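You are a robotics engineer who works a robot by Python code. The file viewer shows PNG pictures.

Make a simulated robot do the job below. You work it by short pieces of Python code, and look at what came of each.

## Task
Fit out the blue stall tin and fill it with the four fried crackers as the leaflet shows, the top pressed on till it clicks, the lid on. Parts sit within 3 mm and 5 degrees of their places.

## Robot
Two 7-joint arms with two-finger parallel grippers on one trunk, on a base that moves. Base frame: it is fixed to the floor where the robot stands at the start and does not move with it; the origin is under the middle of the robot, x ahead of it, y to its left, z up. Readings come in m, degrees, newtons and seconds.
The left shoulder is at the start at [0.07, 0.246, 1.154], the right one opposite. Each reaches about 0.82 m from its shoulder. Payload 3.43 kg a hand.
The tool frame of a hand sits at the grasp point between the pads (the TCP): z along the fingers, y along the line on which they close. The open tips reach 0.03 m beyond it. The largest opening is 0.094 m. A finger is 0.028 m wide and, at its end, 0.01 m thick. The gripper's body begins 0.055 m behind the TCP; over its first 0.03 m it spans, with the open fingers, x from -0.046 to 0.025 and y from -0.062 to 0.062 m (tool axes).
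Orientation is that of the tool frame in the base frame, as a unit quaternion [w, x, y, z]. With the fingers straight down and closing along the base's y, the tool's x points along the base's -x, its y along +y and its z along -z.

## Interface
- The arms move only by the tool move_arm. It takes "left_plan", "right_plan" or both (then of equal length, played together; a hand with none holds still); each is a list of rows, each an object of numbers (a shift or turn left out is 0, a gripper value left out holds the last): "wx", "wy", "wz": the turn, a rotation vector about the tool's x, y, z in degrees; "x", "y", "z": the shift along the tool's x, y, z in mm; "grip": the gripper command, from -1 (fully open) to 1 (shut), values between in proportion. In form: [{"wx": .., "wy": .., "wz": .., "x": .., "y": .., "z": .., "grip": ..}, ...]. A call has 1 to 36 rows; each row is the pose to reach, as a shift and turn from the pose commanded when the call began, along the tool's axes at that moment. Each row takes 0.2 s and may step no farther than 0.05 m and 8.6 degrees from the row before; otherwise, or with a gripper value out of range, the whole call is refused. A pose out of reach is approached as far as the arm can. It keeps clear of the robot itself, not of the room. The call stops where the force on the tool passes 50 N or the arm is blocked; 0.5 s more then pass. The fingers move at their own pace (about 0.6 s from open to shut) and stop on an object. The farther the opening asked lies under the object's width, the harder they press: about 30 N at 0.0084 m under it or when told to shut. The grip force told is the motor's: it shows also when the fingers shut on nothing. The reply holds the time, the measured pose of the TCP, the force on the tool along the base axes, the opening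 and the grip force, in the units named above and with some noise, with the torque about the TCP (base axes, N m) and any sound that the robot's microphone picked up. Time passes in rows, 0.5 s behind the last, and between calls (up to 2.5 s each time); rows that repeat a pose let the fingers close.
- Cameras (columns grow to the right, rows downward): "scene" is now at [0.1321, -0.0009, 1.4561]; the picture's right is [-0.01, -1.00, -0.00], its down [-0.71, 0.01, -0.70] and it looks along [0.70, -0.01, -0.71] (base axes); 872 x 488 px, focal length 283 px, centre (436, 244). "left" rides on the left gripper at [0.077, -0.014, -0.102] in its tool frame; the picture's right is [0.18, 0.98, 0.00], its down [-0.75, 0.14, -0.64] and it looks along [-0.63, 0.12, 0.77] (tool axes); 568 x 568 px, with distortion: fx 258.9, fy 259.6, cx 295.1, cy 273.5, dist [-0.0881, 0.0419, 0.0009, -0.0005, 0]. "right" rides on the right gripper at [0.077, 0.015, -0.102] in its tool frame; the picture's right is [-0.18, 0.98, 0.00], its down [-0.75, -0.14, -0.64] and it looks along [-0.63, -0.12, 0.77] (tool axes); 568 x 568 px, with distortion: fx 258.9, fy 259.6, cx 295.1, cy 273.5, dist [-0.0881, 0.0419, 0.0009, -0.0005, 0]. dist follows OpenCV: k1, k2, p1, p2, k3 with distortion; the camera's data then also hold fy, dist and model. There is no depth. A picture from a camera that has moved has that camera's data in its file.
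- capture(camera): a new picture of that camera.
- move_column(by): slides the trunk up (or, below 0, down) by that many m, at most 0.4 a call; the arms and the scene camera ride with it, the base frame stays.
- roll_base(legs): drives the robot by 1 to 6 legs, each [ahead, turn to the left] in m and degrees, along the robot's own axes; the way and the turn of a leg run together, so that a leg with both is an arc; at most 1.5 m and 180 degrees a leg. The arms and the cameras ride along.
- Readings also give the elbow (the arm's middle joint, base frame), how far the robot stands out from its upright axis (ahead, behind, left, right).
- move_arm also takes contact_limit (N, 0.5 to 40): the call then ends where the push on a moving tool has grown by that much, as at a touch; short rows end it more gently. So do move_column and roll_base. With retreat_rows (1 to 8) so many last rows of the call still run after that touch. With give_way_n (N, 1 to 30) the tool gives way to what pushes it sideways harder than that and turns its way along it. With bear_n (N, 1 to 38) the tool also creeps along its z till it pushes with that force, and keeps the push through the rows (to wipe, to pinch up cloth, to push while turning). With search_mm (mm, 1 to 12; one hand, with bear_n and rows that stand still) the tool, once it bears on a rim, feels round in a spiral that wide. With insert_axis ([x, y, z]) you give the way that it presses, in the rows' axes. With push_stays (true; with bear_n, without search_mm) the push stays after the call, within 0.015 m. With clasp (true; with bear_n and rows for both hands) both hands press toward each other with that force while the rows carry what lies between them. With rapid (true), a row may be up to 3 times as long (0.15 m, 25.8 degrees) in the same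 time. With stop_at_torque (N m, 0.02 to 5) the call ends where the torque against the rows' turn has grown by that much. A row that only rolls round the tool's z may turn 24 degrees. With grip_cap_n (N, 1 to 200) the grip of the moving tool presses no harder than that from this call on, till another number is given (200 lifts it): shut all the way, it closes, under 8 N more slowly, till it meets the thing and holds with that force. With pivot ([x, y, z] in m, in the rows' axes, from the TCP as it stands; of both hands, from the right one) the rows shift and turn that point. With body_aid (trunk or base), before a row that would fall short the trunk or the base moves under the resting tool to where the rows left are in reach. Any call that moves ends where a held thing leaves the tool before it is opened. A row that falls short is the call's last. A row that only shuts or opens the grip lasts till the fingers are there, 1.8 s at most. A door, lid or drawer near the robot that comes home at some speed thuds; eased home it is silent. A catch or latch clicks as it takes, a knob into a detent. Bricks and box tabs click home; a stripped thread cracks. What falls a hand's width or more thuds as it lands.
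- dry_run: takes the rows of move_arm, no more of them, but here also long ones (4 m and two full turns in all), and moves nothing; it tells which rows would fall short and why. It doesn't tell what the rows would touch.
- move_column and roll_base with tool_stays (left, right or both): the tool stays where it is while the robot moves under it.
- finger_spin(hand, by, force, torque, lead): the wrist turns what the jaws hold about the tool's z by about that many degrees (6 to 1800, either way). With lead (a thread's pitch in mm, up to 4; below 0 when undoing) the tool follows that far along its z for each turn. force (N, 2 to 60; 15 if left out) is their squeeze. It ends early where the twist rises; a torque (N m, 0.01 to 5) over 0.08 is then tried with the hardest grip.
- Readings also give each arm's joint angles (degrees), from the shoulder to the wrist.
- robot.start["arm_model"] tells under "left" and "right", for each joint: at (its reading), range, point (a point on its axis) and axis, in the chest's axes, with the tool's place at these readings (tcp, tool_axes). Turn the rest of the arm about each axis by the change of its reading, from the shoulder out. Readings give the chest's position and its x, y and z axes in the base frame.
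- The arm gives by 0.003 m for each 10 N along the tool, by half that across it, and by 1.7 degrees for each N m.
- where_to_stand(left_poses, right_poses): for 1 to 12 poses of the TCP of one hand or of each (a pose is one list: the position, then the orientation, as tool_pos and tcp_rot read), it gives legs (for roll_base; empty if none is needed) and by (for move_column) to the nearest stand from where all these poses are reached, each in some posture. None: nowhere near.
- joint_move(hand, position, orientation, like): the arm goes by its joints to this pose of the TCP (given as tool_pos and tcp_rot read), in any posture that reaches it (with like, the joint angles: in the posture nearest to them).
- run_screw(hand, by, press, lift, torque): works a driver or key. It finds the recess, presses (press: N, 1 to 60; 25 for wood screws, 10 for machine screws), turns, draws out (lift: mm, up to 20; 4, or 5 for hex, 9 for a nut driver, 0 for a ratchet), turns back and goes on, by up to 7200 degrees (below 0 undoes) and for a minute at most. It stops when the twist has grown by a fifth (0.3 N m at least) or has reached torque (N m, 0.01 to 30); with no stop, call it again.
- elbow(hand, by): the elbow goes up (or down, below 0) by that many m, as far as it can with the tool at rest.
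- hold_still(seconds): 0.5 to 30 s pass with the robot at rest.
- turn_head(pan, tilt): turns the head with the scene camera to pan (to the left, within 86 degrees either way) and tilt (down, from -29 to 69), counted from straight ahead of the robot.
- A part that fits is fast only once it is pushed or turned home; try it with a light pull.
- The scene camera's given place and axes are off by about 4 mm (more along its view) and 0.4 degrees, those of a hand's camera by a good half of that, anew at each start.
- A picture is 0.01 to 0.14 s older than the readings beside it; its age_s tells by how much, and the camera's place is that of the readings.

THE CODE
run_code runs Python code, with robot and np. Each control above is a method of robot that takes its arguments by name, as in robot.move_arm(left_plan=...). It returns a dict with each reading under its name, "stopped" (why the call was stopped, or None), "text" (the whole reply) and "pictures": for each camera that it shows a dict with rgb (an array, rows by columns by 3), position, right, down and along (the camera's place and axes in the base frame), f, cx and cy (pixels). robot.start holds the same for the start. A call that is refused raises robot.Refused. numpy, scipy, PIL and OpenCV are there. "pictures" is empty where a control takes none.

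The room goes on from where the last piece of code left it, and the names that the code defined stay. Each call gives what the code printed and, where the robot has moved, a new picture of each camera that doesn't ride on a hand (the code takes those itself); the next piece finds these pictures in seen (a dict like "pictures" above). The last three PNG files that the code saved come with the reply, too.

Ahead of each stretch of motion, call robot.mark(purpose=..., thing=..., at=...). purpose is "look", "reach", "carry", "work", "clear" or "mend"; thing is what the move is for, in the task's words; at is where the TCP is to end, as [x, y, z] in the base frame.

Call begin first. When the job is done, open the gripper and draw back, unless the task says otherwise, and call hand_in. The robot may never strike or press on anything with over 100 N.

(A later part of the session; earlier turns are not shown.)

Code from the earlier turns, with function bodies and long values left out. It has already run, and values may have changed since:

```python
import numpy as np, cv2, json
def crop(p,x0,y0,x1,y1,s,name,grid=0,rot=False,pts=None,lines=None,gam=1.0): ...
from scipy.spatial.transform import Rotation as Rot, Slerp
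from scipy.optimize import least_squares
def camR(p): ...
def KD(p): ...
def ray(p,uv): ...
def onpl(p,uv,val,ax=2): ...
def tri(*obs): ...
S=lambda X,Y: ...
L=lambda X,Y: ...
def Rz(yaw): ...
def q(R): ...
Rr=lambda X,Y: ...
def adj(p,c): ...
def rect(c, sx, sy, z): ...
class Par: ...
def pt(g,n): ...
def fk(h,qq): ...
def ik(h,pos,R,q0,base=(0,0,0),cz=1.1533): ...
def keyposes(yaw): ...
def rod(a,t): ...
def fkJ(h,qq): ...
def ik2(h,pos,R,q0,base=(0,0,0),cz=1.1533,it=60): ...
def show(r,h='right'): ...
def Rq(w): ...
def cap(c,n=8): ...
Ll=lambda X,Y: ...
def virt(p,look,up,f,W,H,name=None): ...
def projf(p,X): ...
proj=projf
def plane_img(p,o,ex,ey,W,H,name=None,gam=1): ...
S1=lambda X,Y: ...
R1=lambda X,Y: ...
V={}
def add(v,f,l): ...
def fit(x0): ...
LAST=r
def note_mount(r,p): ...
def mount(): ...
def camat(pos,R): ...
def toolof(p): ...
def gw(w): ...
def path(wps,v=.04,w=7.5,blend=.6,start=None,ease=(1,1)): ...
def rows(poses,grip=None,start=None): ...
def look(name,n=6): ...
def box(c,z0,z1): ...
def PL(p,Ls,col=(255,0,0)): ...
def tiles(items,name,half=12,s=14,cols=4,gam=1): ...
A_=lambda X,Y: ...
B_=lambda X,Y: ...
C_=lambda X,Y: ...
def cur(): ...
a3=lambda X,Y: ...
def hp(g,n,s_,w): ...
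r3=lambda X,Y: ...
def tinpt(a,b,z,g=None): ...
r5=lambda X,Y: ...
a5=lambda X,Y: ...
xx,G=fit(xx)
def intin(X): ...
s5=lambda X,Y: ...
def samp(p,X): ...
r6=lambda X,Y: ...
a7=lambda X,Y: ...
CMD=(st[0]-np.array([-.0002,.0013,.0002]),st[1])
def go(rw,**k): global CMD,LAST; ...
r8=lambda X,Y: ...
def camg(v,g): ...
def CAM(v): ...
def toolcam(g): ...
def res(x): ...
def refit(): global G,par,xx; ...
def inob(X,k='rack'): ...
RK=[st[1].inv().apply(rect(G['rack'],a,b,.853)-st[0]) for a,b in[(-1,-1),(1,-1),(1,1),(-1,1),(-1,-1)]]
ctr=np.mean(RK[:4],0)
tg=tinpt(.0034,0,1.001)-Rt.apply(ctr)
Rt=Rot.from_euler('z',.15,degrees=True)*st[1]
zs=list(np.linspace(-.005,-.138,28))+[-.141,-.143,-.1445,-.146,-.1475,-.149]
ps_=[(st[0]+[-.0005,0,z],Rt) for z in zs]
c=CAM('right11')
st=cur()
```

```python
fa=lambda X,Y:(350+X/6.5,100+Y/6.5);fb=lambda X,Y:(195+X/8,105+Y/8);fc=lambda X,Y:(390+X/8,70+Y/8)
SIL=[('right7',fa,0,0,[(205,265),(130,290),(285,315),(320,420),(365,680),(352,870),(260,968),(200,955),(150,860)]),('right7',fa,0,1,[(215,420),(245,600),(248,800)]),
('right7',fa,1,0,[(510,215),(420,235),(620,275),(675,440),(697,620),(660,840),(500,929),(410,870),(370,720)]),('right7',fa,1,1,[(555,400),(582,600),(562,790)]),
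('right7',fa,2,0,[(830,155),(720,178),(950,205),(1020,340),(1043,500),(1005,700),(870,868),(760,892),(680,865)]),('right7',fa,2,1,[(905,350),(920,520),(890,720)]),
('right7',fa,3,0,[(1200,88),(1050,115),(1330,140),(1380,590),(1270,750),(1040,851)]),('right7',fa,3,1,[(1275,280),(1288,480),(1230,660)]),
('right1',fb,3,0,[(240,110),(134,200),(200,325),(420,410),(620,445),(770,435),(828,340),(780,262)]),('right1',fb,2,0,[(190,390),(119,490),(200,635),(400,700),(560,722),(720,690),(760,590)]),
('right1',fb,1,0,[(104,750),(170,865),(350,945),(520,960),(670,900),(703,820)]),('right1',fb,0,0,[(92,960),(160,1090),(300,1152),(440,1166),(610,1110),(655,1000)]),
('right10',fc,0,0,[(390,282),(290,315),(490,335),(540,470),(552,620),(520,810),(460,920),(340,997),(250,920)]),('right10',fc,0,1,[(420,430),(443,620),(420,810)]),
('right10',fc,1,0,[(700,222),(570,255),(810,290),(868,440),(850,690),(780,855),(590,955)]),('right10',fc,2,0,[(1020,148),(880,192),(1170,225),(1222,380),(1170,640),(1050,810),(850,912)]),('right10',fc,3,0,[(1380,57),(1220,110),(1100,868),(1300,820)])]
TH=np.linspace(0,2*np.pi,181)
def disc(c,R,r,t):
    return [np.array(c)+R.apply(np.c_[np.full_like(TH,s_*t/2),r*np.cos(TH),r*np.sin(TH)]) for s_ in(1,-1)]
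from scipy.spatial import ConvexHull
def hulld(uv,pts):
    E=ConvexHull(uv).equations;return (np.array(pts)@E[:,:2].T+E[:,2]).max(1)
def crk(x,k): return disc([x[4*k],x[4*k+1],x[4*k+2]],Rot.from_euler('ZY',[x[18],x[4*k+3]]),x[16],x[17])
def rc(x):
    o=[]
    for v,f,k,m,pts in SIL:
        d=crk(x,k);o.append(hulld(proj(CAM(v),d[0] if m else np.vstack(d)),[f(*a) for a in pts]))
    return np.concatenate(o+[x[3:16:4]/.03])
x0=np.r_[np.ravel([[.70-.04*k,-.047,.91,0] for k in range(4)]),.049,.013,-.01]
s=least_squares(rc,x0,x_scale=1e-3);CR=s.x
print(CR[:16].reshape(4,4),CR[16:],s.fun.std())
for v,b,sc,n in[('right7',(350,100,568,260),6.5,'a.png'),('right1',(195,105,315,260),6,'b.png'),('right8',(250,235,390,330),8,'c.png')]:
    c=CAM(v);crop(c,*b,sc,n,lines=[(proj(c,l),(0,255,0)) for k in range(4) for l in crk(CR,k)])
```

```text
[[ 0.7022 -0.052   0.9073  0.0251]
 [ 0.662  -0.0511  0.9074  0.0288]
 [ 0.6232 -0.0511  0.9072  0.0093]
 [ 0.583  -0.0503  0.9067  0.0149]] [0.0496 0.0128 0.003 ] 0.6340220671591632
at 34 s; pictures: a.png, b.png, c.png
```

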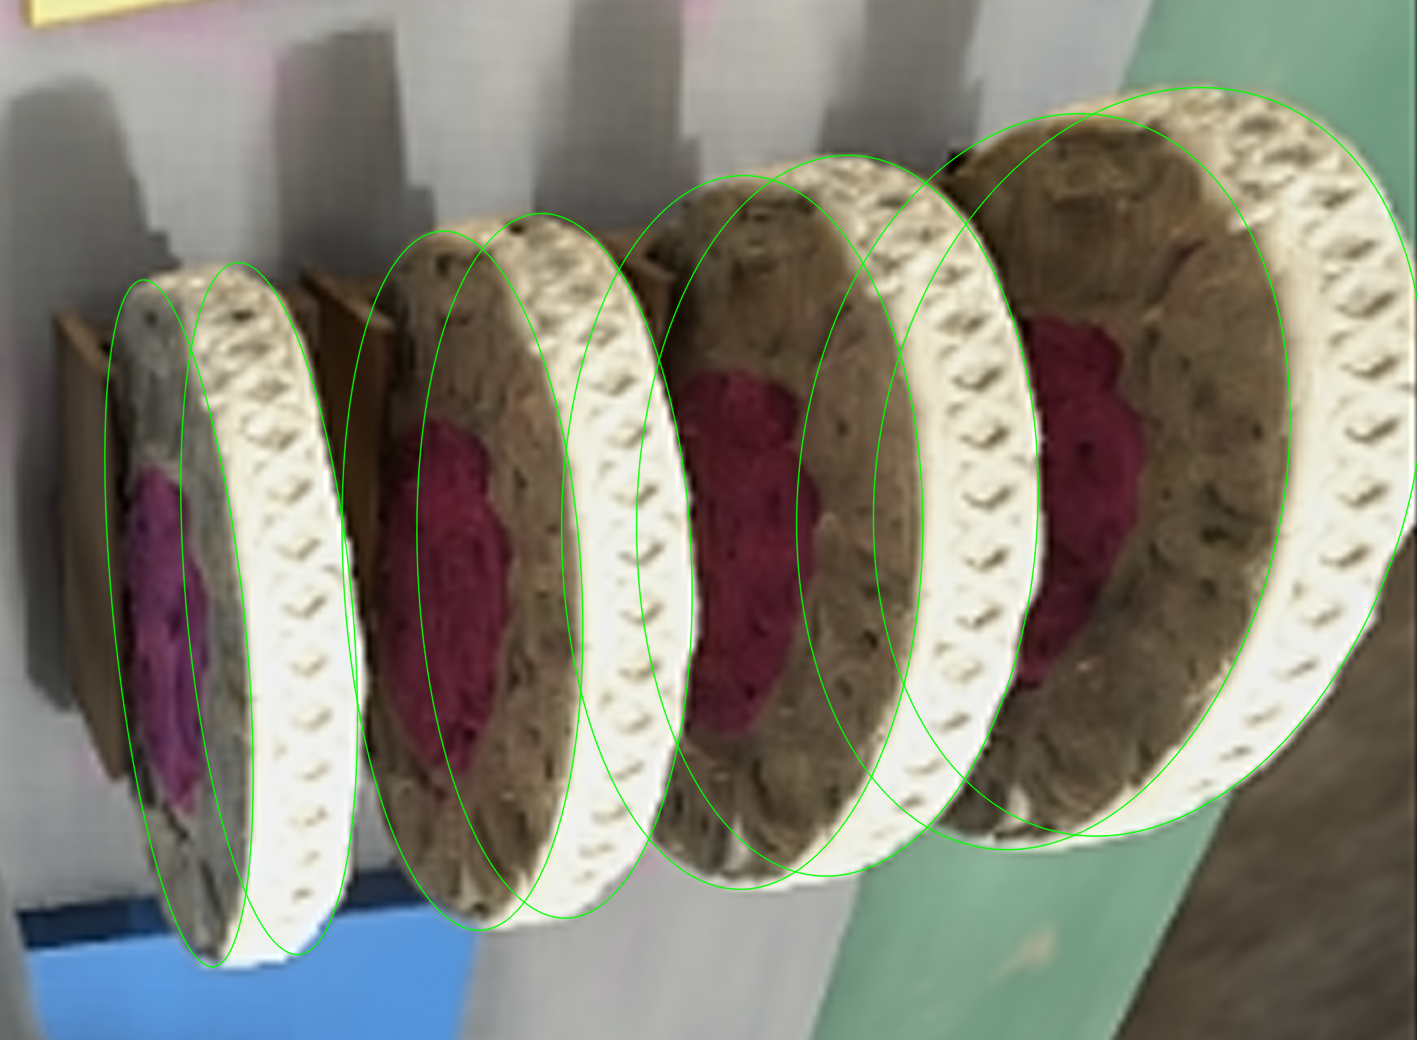

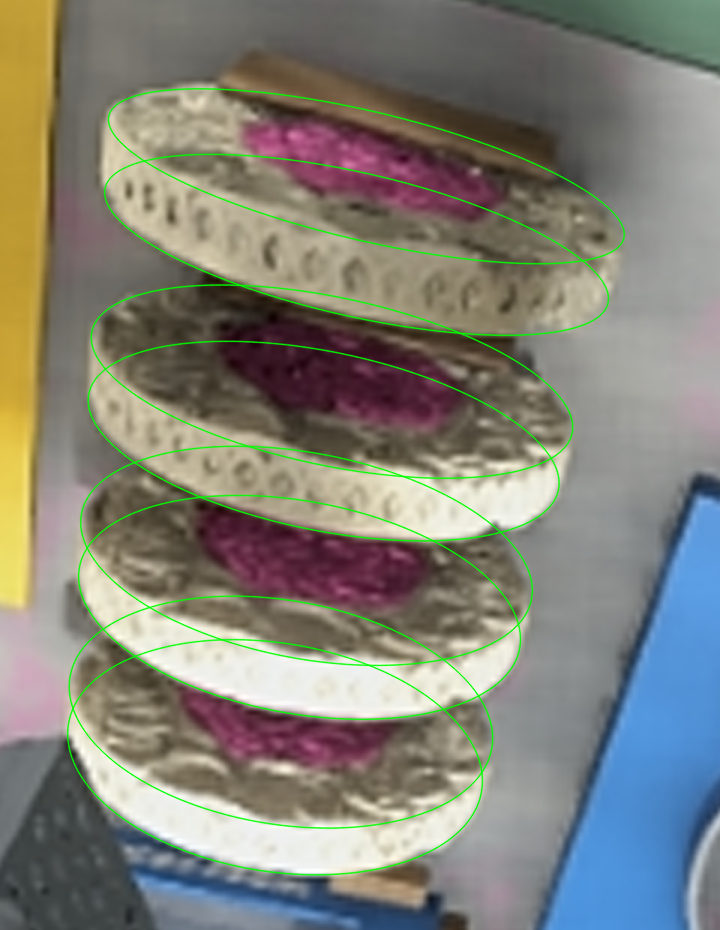

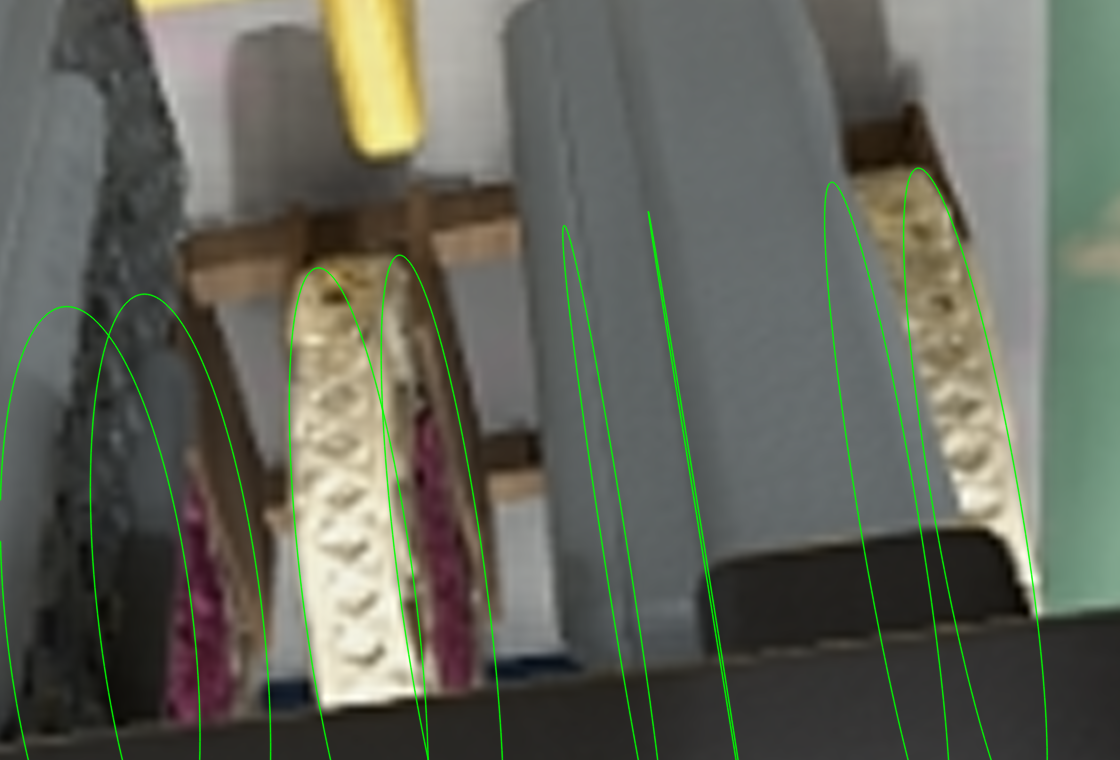

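```python
st=cur();RACK=dict(c=st[0]+st[1].apply(np.mean(RK[:4],0)));print(RACK)
robot.mark(purpose='clear',thing='rack',at=list(st[0]+[0,0,-.0013]))
go(rows([(st[0]+[0,0,-.0013],st[1])]*2,start=st,grip=lambda i,n:1 if i==0 else gw(.03)))
look('right12')
tg=np.array([.7025,-.052,.994]);Rt=Rz(89.5)
ps_=path([(CMD[0]+[0,0,.052],CMD[1],.028),(tg+[.002,0,.052],Rt),(tg,Rt,.024)],start=CMD)
print(np.array([p_ for p_,_ in ps_]))
robot.mark(purpose='reach',thing='fried cracker',at=list(tg))
go(rows(ps_,start=CMD))
look('right13');c=CAM('right13')
crop(c,30,0,510,340,3.1,'r.png',lines=[(proj(c,l),(0,255,0)) for k in range(4) for l in crk(CR,k)]+PL(c,box(G['tin'],.9922,.9922)[:1]))
V['scene13']=('scene',cap('scene'))
```

```text
{'c': array([ 0.8685, -0.0893,  0.8581])}
t 34.5 stopped None | pos [0.8668, -0.0888, 0.9937] rot [-0.003, -0.705, 0.709, -0.003] F [0.4, -0.5, -0.9] T [-0.02, -0.02, -0.02] w 0.0305 gf 0.0 
  q [91.9, 54.6, 92.3, 69.7, -52.3, -115.4, -11.5] elbow [0.5929, -0.2792, 1.16] chest [0.1599, 0.0343, 1.1543]
   right joints allow a turn about the tool's z of [190.0, -170.0]
  off the aim by mm [-1.   1.  -0.6] deg [ 0.   -0.14  0.08]
right12 tool [ 0.8673 -0.0876  0.9938] [89.7446  0.4076 -0.1858] mount [ 0.0754  0.0143 -0.1012]
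[[ 0.8681 -0.0882  1.0024]
 [ 0.8675 -0.0881  1.023 ]
 [ 0.8574 -0.0858  1.0412]
 [ 0.8285 -0.0794  1.0461]
 [ 0.7929 -0.0716  1.0461]
 [ 0.7572 -0.0637  1.0461]
 [ 0.7241 -0.0564  1.0444]
 [ 0.7063 -0.0525  1.0331]
 [ 0.7032 -0.052   1.013 ]
 [ 0.7026 -0.052   0.9979]
 [ 0.7025 -0.052   0.994 ]]
t 37.1 stopped None | pos [0.7015, -0.0506, 0.994] rot [-0.002, -0.703, 0.712, -0.001] F [-0.7, -0.2, 0.5] T [0.02, -0.01, 0.01] w 0.0305 gf 0.0 
  q [97.5, 70.8, 86.3, 113.6, -49.3, -112.9, 15.4] elbow [0.547, -0.3486, 1.1679] chest [0.1591, 0.0346, 1.1548]
   right joints allow a turn about the tool's z of [160.0, -190.0]
  off the aim by mm [-0.4  1.5  0.3] deg [-0.23  0.17 -0.27]
right13 tool [ 0.7021 -0.0505  0.9943] [89.2325  0.23    0.1637] mount [ 0.0764  0.0138 -0.1016]
at 37 s; pictures: scene, r.png
```

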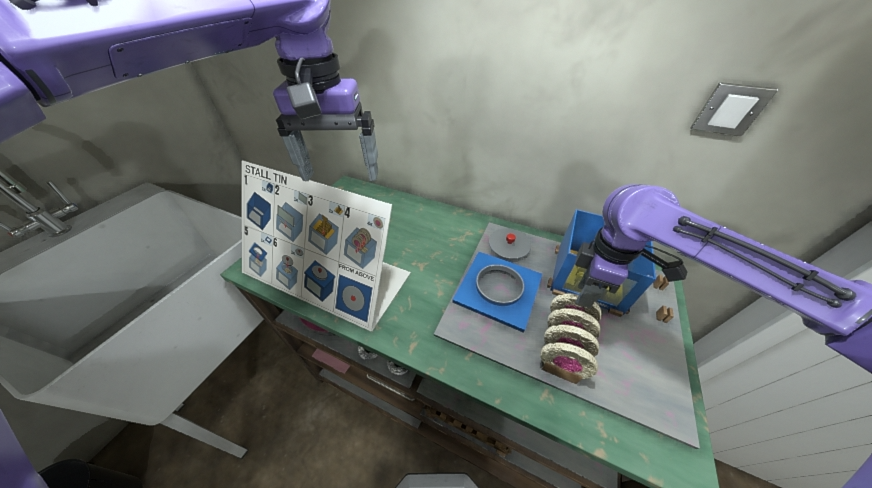

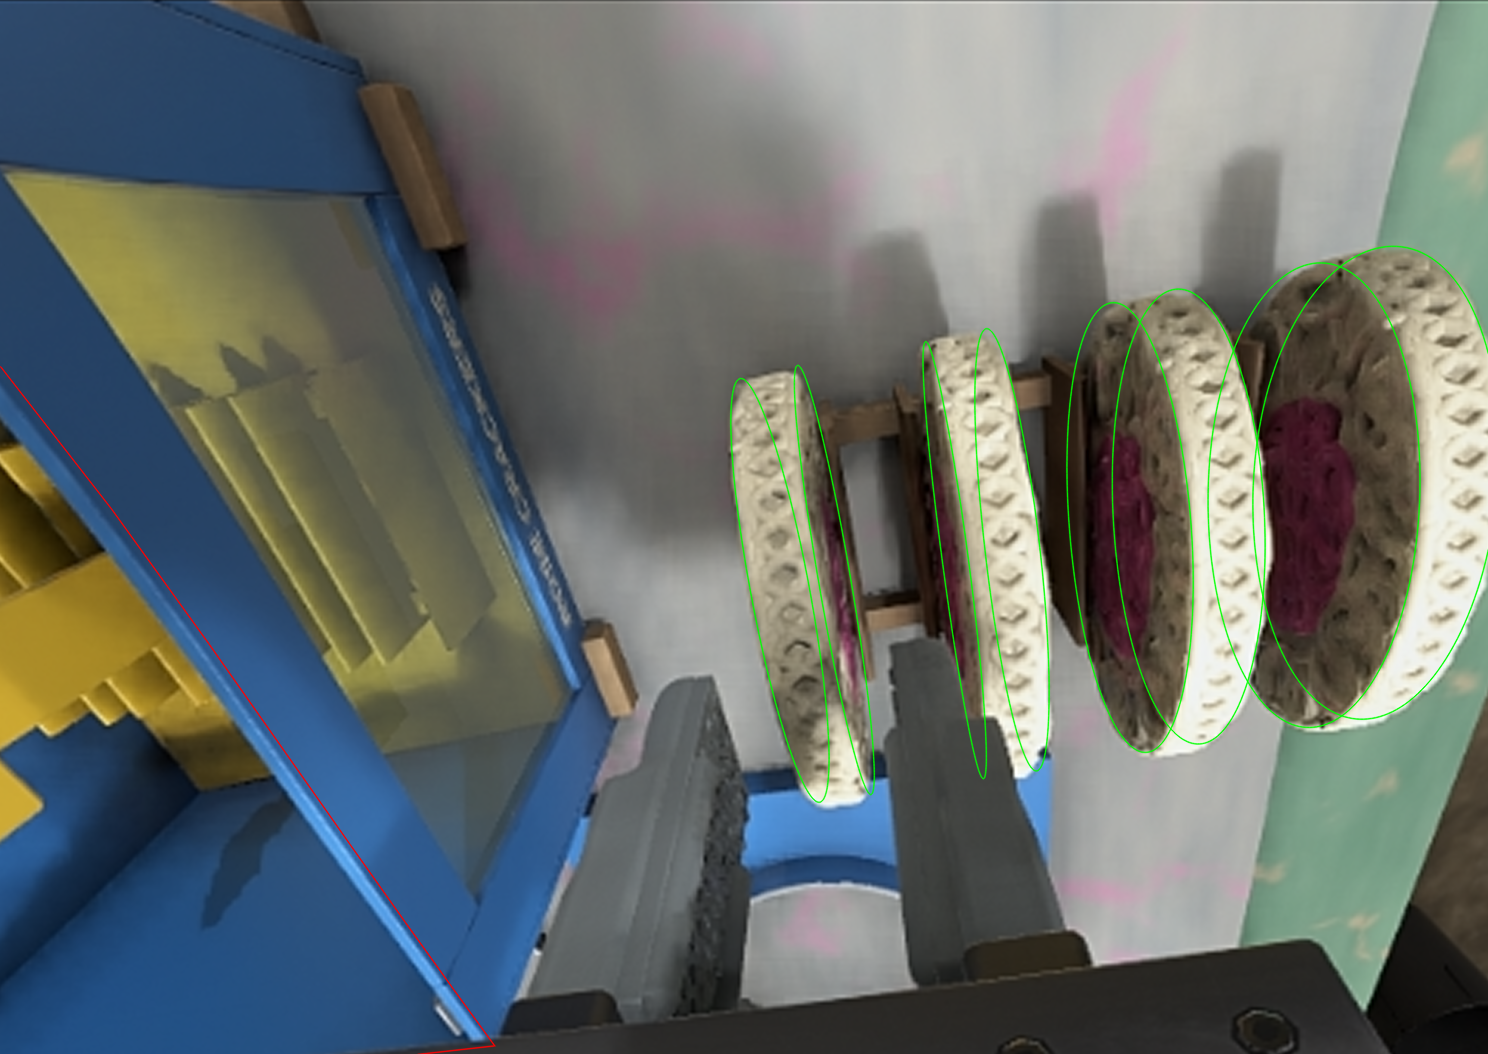

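```python
tg=np.array([.7026,-.0515,.969]);Rt=Rz(89.5)
robot.mark(purpose='reach',thing='fried cracker',at=list(tg))
st=cur();rw=rows(path([(tg,Rt)],v=.013,start=st),start=st);rw.append(dict(rw[-1],grip=1.0))
go(rw,grip_cap_n=5)
look('right14');c=CAM('right14')
crop(c,180,60,420,300,4,'a.png',lines=[(proj(c,l),(0,255,0)) for k in range(2) for l in crk(CR,k)])
RC=np.array([.8685,-.0893,np.radians(-.49),.0755,.0791]);ZF=.857
def rackpt(a,b,z): return rect([RC[0],RC[1],RC[2],1,1],a,b,ZF+z)
def racklines():
    return box(RC,ZF+.002,ZF+.002)[:1]+[[rackpt(s_*a,-.0343,.038),rackpt(s_*a,.0343,.038)] for s_ in(1,-1) for a in(.0142,.0347,.0451,.066)]+[[rackpt(a,b,.129) for a,b in[(-.003,-.024),(.003,-.024),(.003,.024),(-.003,.024),(-.003,-.024)]]]
c=CAM('right12');crop(c,130,20,430,280,4.5,'r.png',lines=PL(c,racklines()),gam=.7)
```

```text
t 39.8 stopped None | pos [0.7041, -0.0525, 0.9683] rot [0.003, -0.705, 0.71, 0.003] F [0.2, 0.9, 1.5] T [0.05, -0.03, 0.01] w 0.0145 gf 6.7 
  q [95.0, 71.4, 85.2, 113.9, -53.9, -107.9, 11.9] elbow [0.5455, -0.3508, 1.1639] chest [0.1588, 0.0347, 1.1548]
   right joints allow a turn about the tool's z of [160.0, -190.0]
  off the aim by mm [-0.9  0.3  0.3] deg [ 0.21  0.1  -0.14]
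right14 tool [ 0.7022 -0.0523  0.969 ] [89.5762 -0.3991 -0.0234] mount [ 0.0762  0.0166 -0.1021]
at 40 s; pictures: scene, a.png, r.png
```

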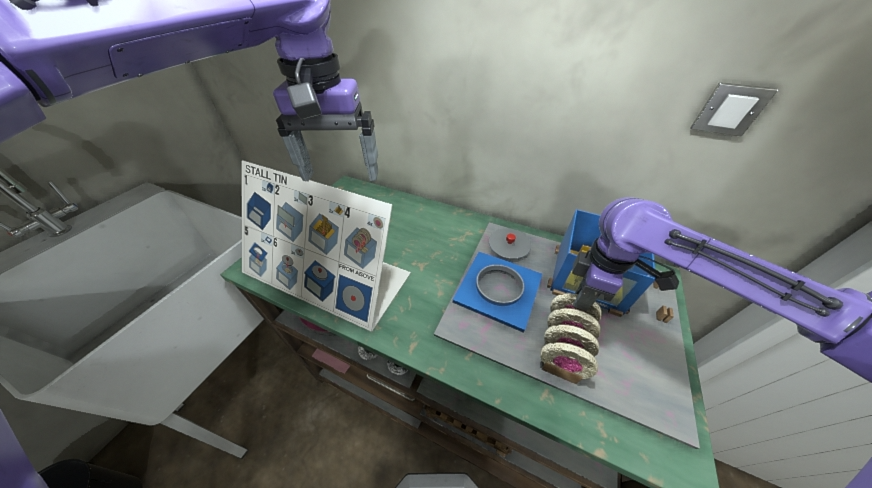

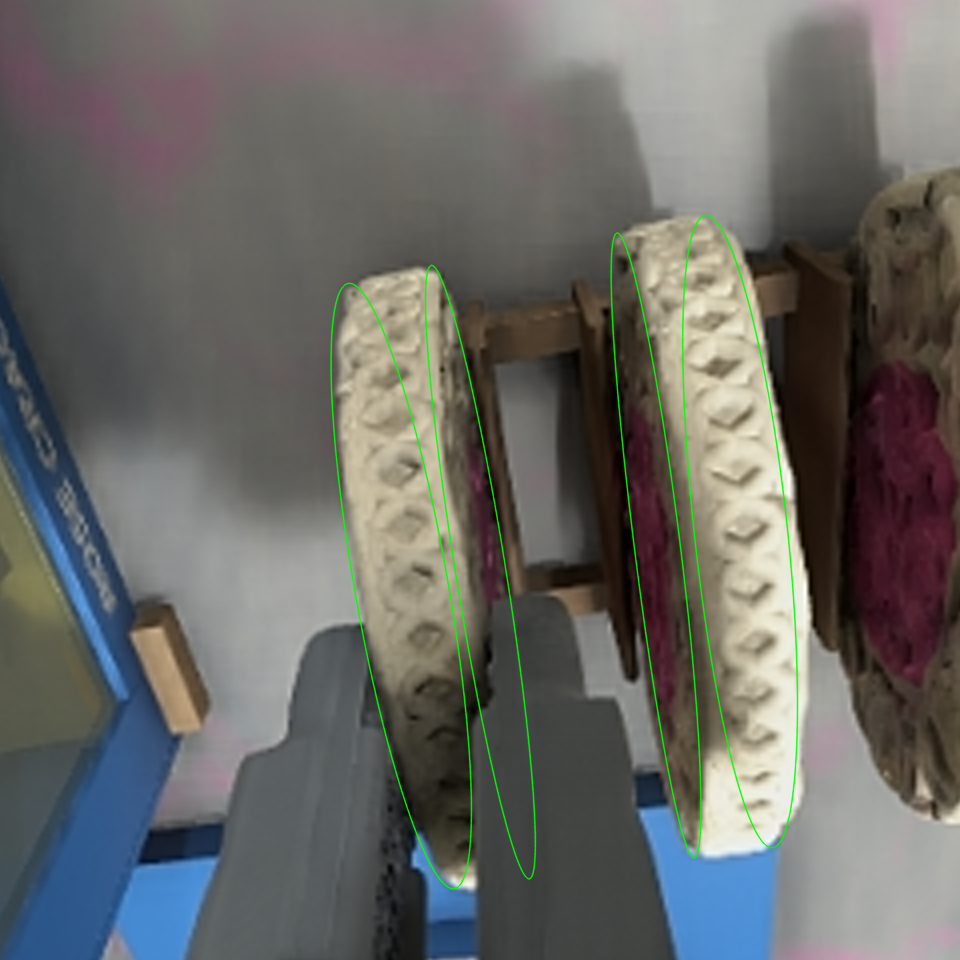

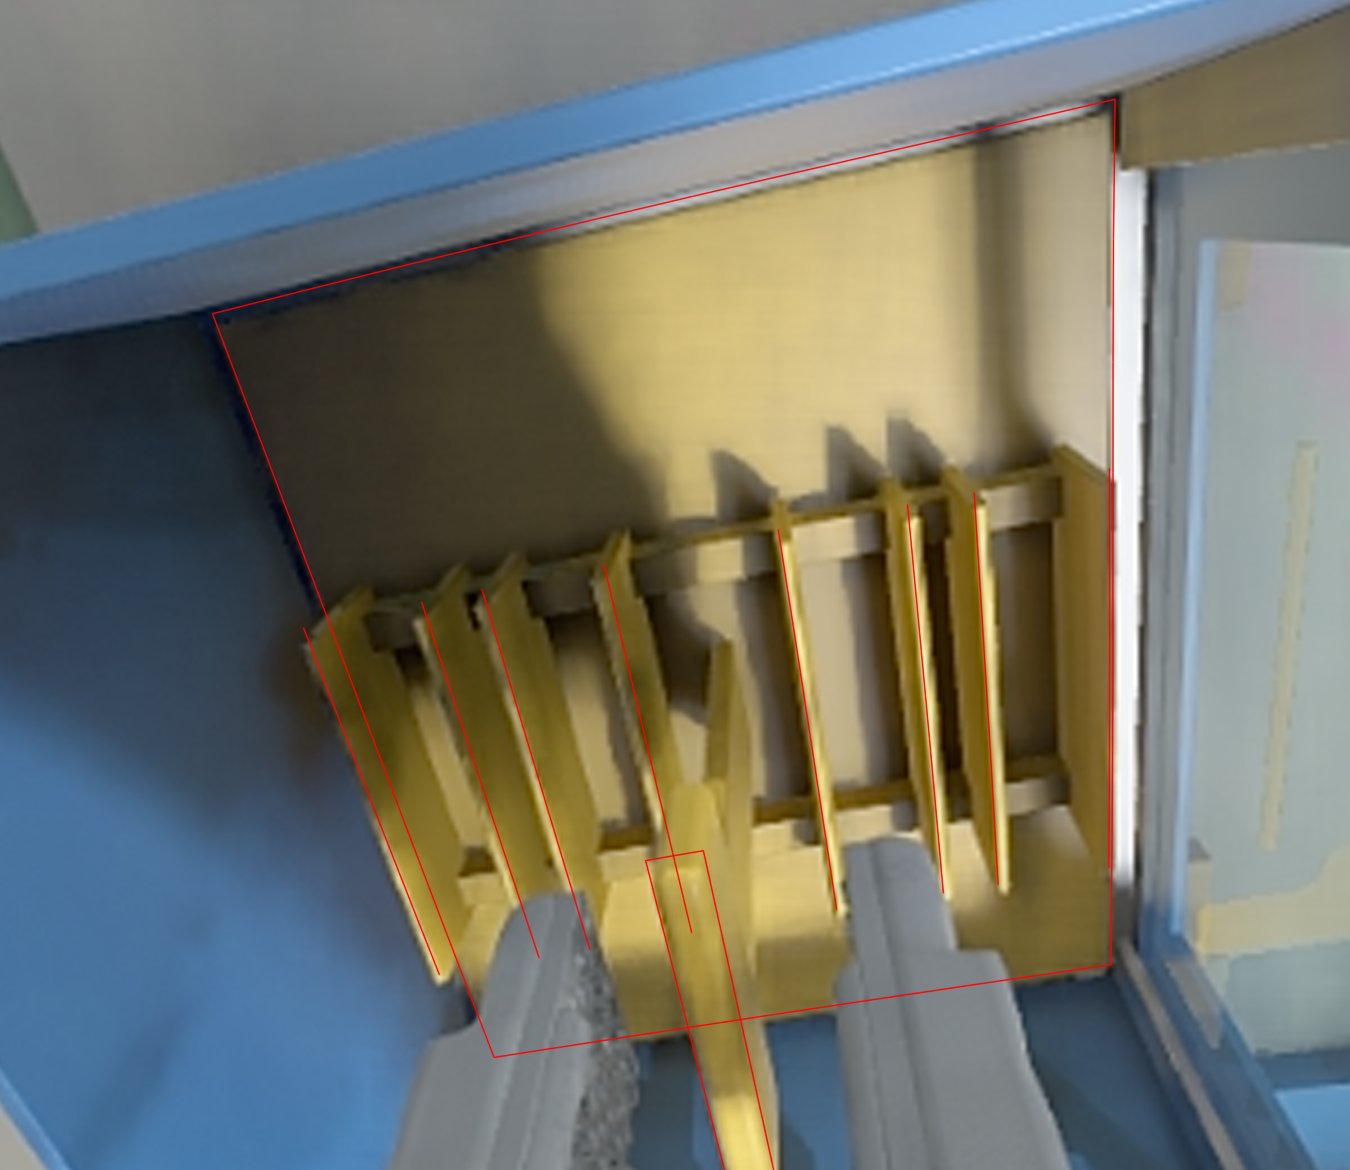

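```python
RC[1]=-.0883;RC[0]=.8683
st=cur();CT=st[1].inv().apply(np.array([st[0][0],-.0518,.9073])-st[0]);CT[1]=0;print(CT)
ZC=.9073+.006
def slotpose(a,tilt,CT,dz=0):
    R=Rot.from_euler('z',RC[2])*Rot.from_euler('y',tilt,degrees=True)*Rz(90)
    c=rackpt(a+.035*np.radians(tilt),0,ZC-ZF+dz);return c-R.apply(CT),R
def carry(a,tilt,CT):
    tg,Rt=slotpose(a,tilt,CT,.040);zt_=1.062+CT[2];s0=CMD[0]
    ps_=path([(s0+[0,0,.025],CMD[1],.02),([s0[0]+.003,s0[1],s0[2]+.115],CMD[1]),([min(s0[0]+.09,.742),s0[1]*.75+tg[1]*.25,zt_],Rt),([tg[0]-.002,tg[1],zt_],Rt,.035),(tg+[0,0,.05],Rt,.025),(tg,Rt,.022)],start=CMD,blend=.5)
    print([intin(p_+R_.apply(CT+[0,0,.05]))[[0,2]].round().tolist() for p_,R_ in ps_])
    rw=rows(ps_,start=CMD);d=robot.dry_run(right_plan=rw)['text'];print(d)
    return rw,tg,d
rw,tg,d=carry(.0555,-2,CT)
def crlines(c,CT):
    p_,R_=cur();return [(proj(c,l),(0,255,0)) for l in disc(p_+R_.apply(CT),R_*Rot.from_euler('z',90,degrees=True),.05,.014)]
if 'fall short' not in d:
    robot.mark(purpose='carry',thing='fried cracker',at=list(tg))
    go(rw);look('right15');c=CAM('right15')
    crop(c,170,0,550,300,3.9,'r.png',lines=PL(c,racklines())+crlines(c,CT)+PL(c,box(G['tin'],.9922,.9922)[:1]),gam=.7)
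    crop(c,200,100,420,280,6,'a.png',grid=10,gam=.7)
```

```text
[-0.0001  0.      0.0617]
[[-163.0, -128.0], [-162.0, -107.0], [-161.0, -73.0], [-159.0, -35.0], [-142.0, -3.0], [-113.0, 16.0], [-81.0, 20.0], [-48.0, 20.0], [-15.0, 20.0], [18.0, 20.0], [47.0, 17.0], [58.0, 1.0], [58.0, -23.0], [59.0, -45.0], [59.0, -66.0], [59.0, -84.0], [59.0, -89.0]]
every row is in reach
t 43.7 stopped None | pos [0.9206, -0.09, 1.0141] rot [0.014, -0.702, 0.712, -0.012] F [0.2, 0.1, 0.4] T [0.02, 0.03, 0.03] w 0.0145 gf 6.8 
  q [92.5, 44.0, 95.8, 48.8, -55.5, -116.6, -20.9] elbow [0.6097, -0.2284, 1.1634] chest [0.1607, 0.0348, 1.1525]
   right joints allow a turn about the tool's z of [200.0, -150.0]
  off the aim by mm [-0.5  0.1  0. ] deg [ 0.16 -0.18 -0.4 ]
right15 tool [ 0.92   -0.0888  1.015 ] [89.12   -0.159  -2.1731] mount [ 0.0752  0.0155 -0.1023]
at 44 s; pictures: scene, r.png, a.png
```

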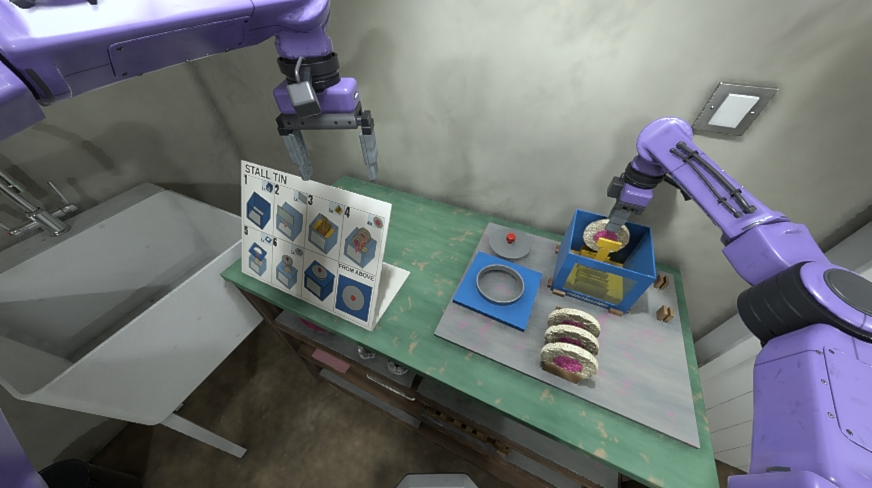

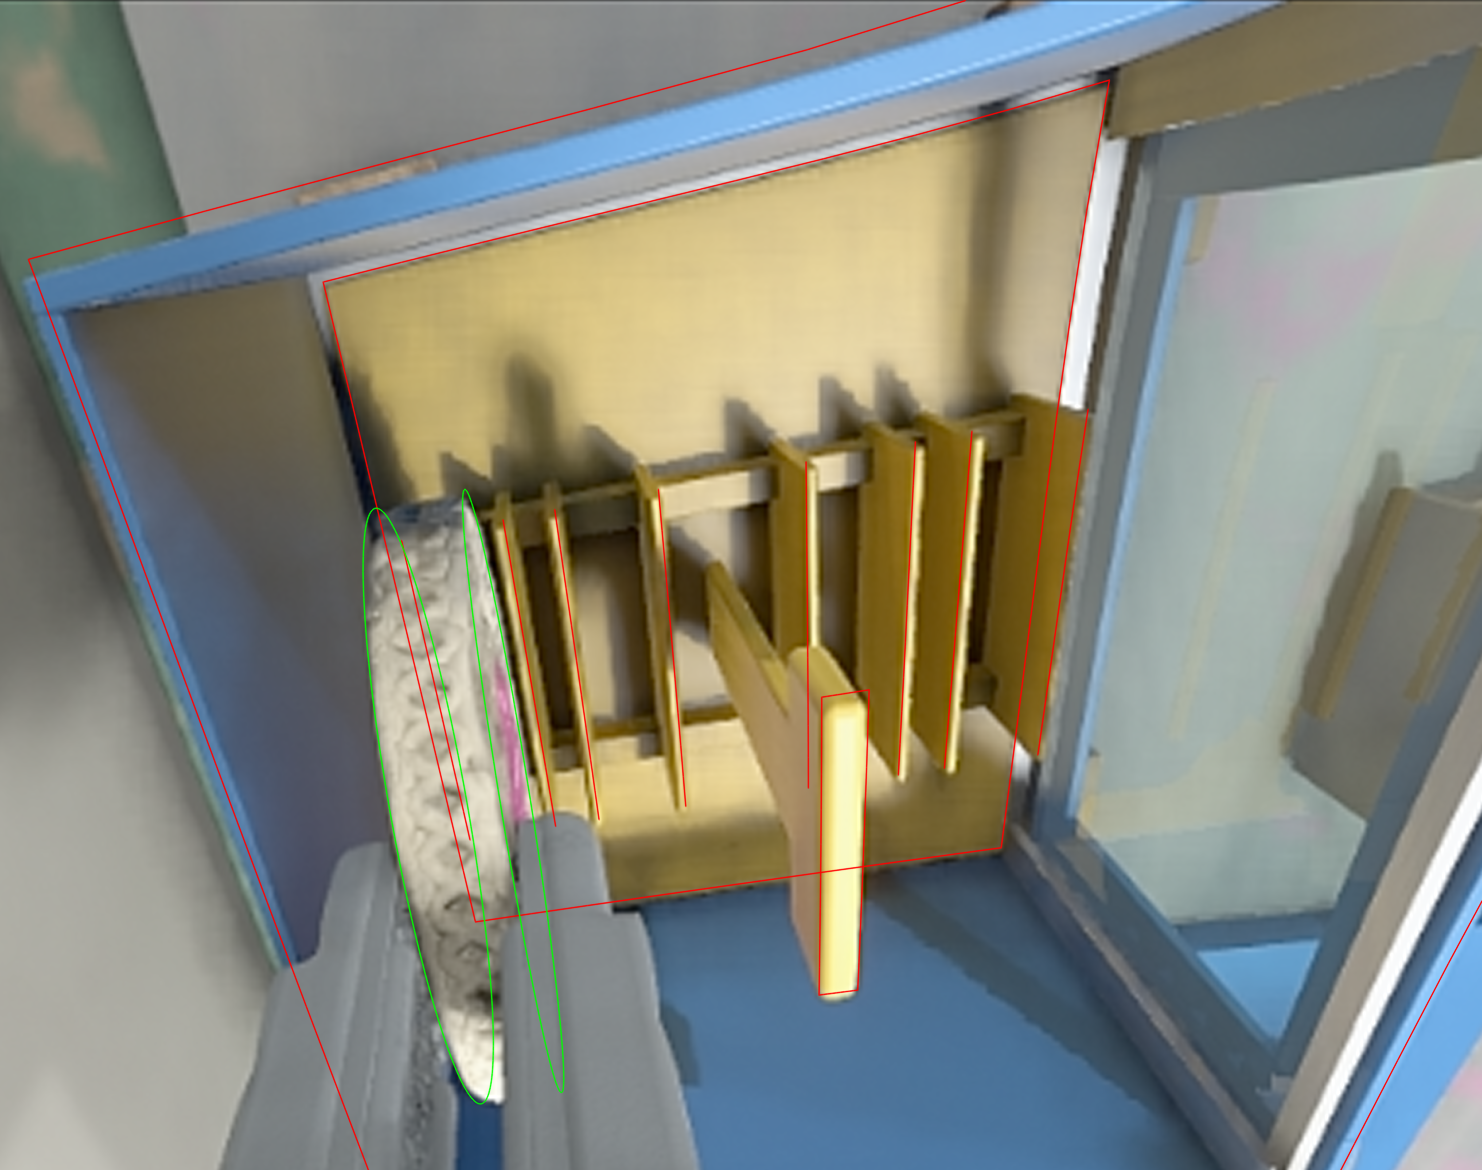

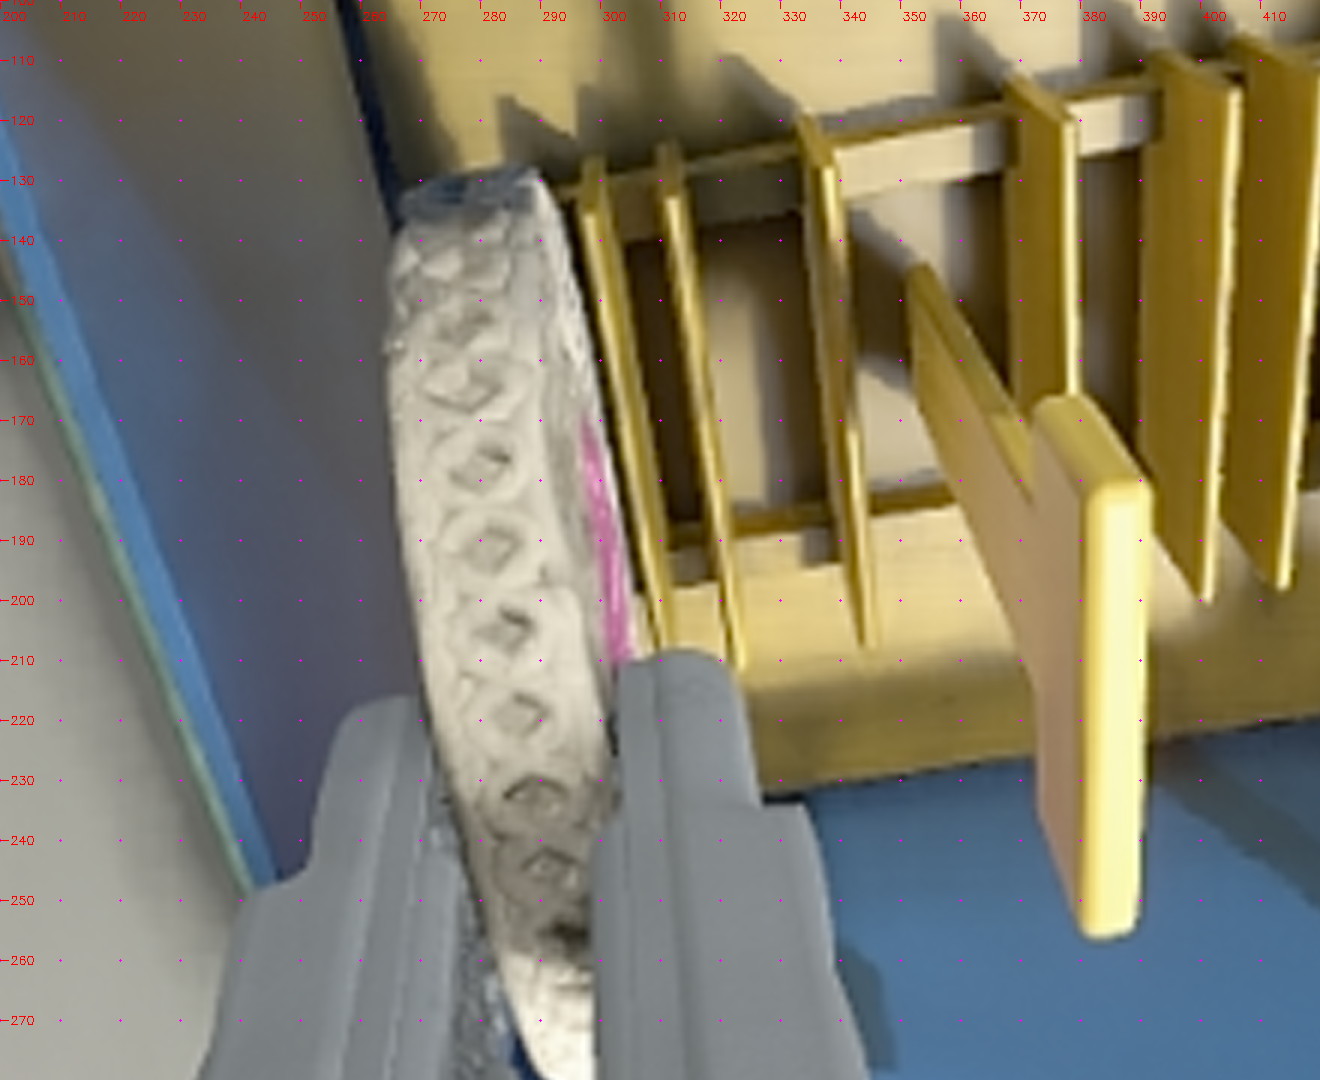

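```python
st=cur();Rt=Rot.from_euler('z',.3,degrees=True)*st[1]
zs=[-.004,-.008,-.012,-.017,-.022,-.027,-.031,-.034,-.0365,-.0385,-.040,-.0415,-.043,-.0445,-.046]
ps_=[(st[0]+[0,.001,z],Rt) for z in zs]
robot.mark(purpose='carry',thing='fried cracker',at=list(st[0]+[0,.001,-.04]))
go(rows(ps_,start=st),contact_limit=2)
look('right16');c=CAM('right16')
crop(c,130,0,568,340,3.3,'r.png',lines=PL(c,racklines())+crlines(c,CT)+PL(c,box(G['tin'],.9922,.9922)[:1]),gam=.7)
st=cur();print(st[0]+st[1].apply(CT))
```

```text
t 46.5 stopped stopped in row 12 (right hand): the force on the tool changed by as much as was asked; the commanded pose now lies on the row's line, as far along as the tool got | pos [0.9205, -0.0885, 0.9758] rot [0.014, -0.705, 0.709, -0.012] F [0.0, -0.2, -0.1] T [0.04, -0.01, -0.01] w 0.0145 gf 7.0 
  q [89.4, 44.6, 94.0, 49.9, -57.9, -110.3, -24.1] elbow [0.6085, -0.2272, 1.1513] chest [0.1607, 0.0348, 1.1525]
   right joints allow a turn about the tool's z of [200.0, -150.0]
   stopped in row 12 (right hand) the force on the tool changed by as much as was asked; the commanded pose now lies on the row's line, as far along as the tool got
  off the aim by mm [0.4 0.2 6.9] deg [ 0.21 -0.06 -0.03]
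right16 tool [ 0.9206 -0.0877  0.9758] [89.6994 -0.2389 -2.0966] mount [ 0.0757  0.0145 -0.1013]
[ 0.9229 -0.0874  0.9142]
at 47 s; pictures: scene, r.png
```

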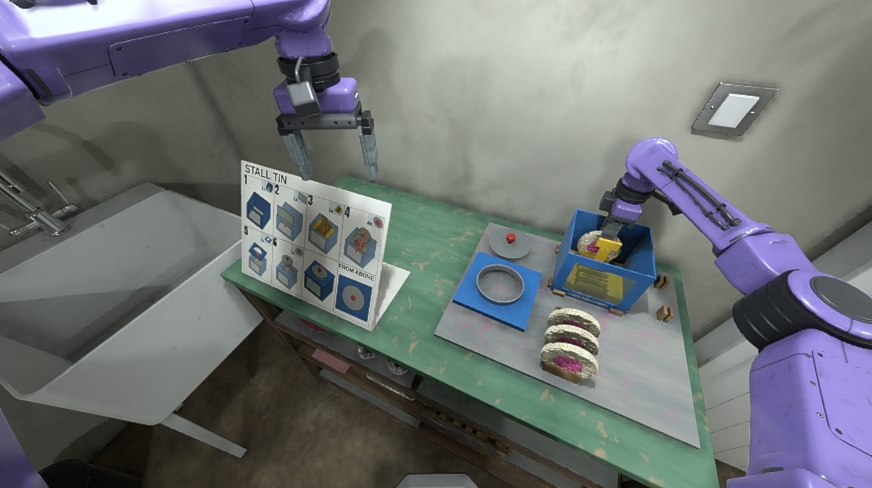

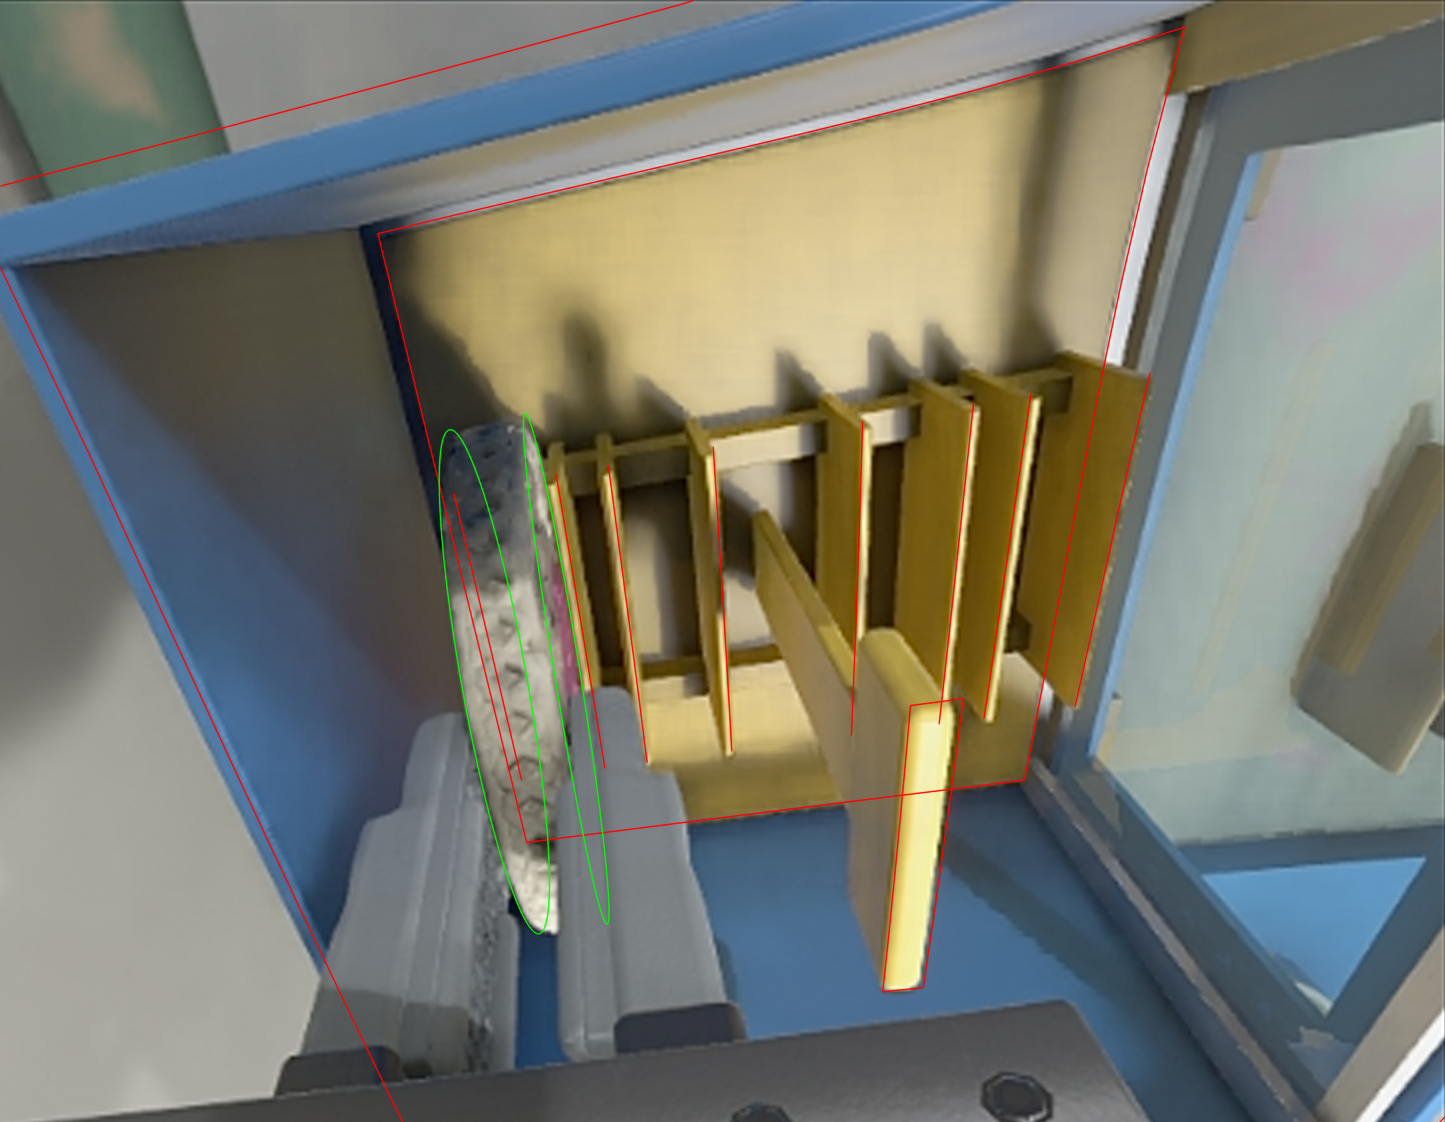

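```python
def release(w,dz=-.0008):
    st=cur();robot.mark(purpose='clear',thing='fried cracker',at=list(st[0]+[0,0,dz]))
    go(rows([(st[0]+[0,0,dz],st[1])],start=st,grip=gw(w)))
def fetch(tg,name):
    Rt=Rz(89.5);up=CMD[0]-CMD[1].apply([0,0,1.048-CMD[0][2]]);tg=np.array(tg)
    ps_=path([(CMD[0]-CMD[1].apply([0,0,.02]),CMD[1],.018),(up,CMD[1],.03),([tg[0]+.002,tg[1],1.046],Rt),(tg+[0,0,.025],Rt,.028),(tg,Rt,.015)],start=CMD,blend=.5)
    i0=[i for i,(p_,_) in enumerate(ps_) if p_[2]>1.035][0]+2
    rw=rows(ps_,start=CMD,grip=lambda i,n:gw(.028) if i>=i0 else None)
    robot.mark(purpose='reach',thing='fried cracker',at=list(tg));go(rw);look(name)
release(.019)
look('right17')
if LAST['right_gripper_width']>.017 and np.linalg.norm(LAST['right_force'])<3:
    fetch([.662,-.0103,.9554],'right18')
    c=CAM('right18');crop(c,30,0,510,340,3,'r.png',lines=[(proj(c,l),(0,255,0)) for k in range(1,4) for l in crk(CR,k)]+PL(c,box(G['tin'],.9922,.9922)[:1]))
    V['scene18']=('scene',cap('scene'));c=CAM('scene18');crop(c,540,190,720,330,7,'s.png',lines=PL(c,box(G['tin'],.9922,.9922)[:1]))
crop(CAM('right17'),130,0,568,340,2.5,'a.png',gam=.7)
```

```text
t 46.9 stopped None | pos [0.9207, -0.0885, 0.9755] rot [0.014, -0.705, 0.709, -0.012] F [-0.3, -0.5, 0.3] T [0.01, 0.0, 0.01] w 0.0184 gf 0.1 
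  q [89.4, 44.6, 94.0, 49.9, -57.9, -110.3, -24.1] elbow [0.6085, -0.2272, 1.1513] chest [0.1608, 0.0348, 1.1525]
   right joints allow a turn about the tool's z of [200.0, -150.0]
  off the aim by mm [ 0.2 -0.1  0.5] deg [-0.01  0.01  0.  ]
right17 tool [ 0.9208 -0.0878  0.9755] [89.7027 -0.2283 -2.0851] mount [ 0.0757  0.0145 -0.1013]
t 50.5 stopped None | pos [0.6623, -0.0105, 0.9563] rot [-0.001, -0.705, 0.709, 0.0] F [0.2, 0.8, -0.2] T [0.0, 0.0, 0.01] w 0.0274 gf 0.1 
  q [93.9, 66.6, 84.6, 119.7, -55.9, -106.3, 21.9] elbow [0.5605, -0.3322, 1.1587] chest [0.1607, 0.035, 1.1534]
   right joints allow a turn about the tool's z of [150.0, -200.0]
  off the aim by mm [-0.3 -1.3  0.4] deg [-0.17  0.1   0.09]
right18 tool [ 0.6617 -0.0115  0.9558] [89.5934  0.1688  0.0962] mount [ 0.0772  0.0153 -0.101 ]
at 50 s; pictures: scene, r.png, s.png, a.png
```

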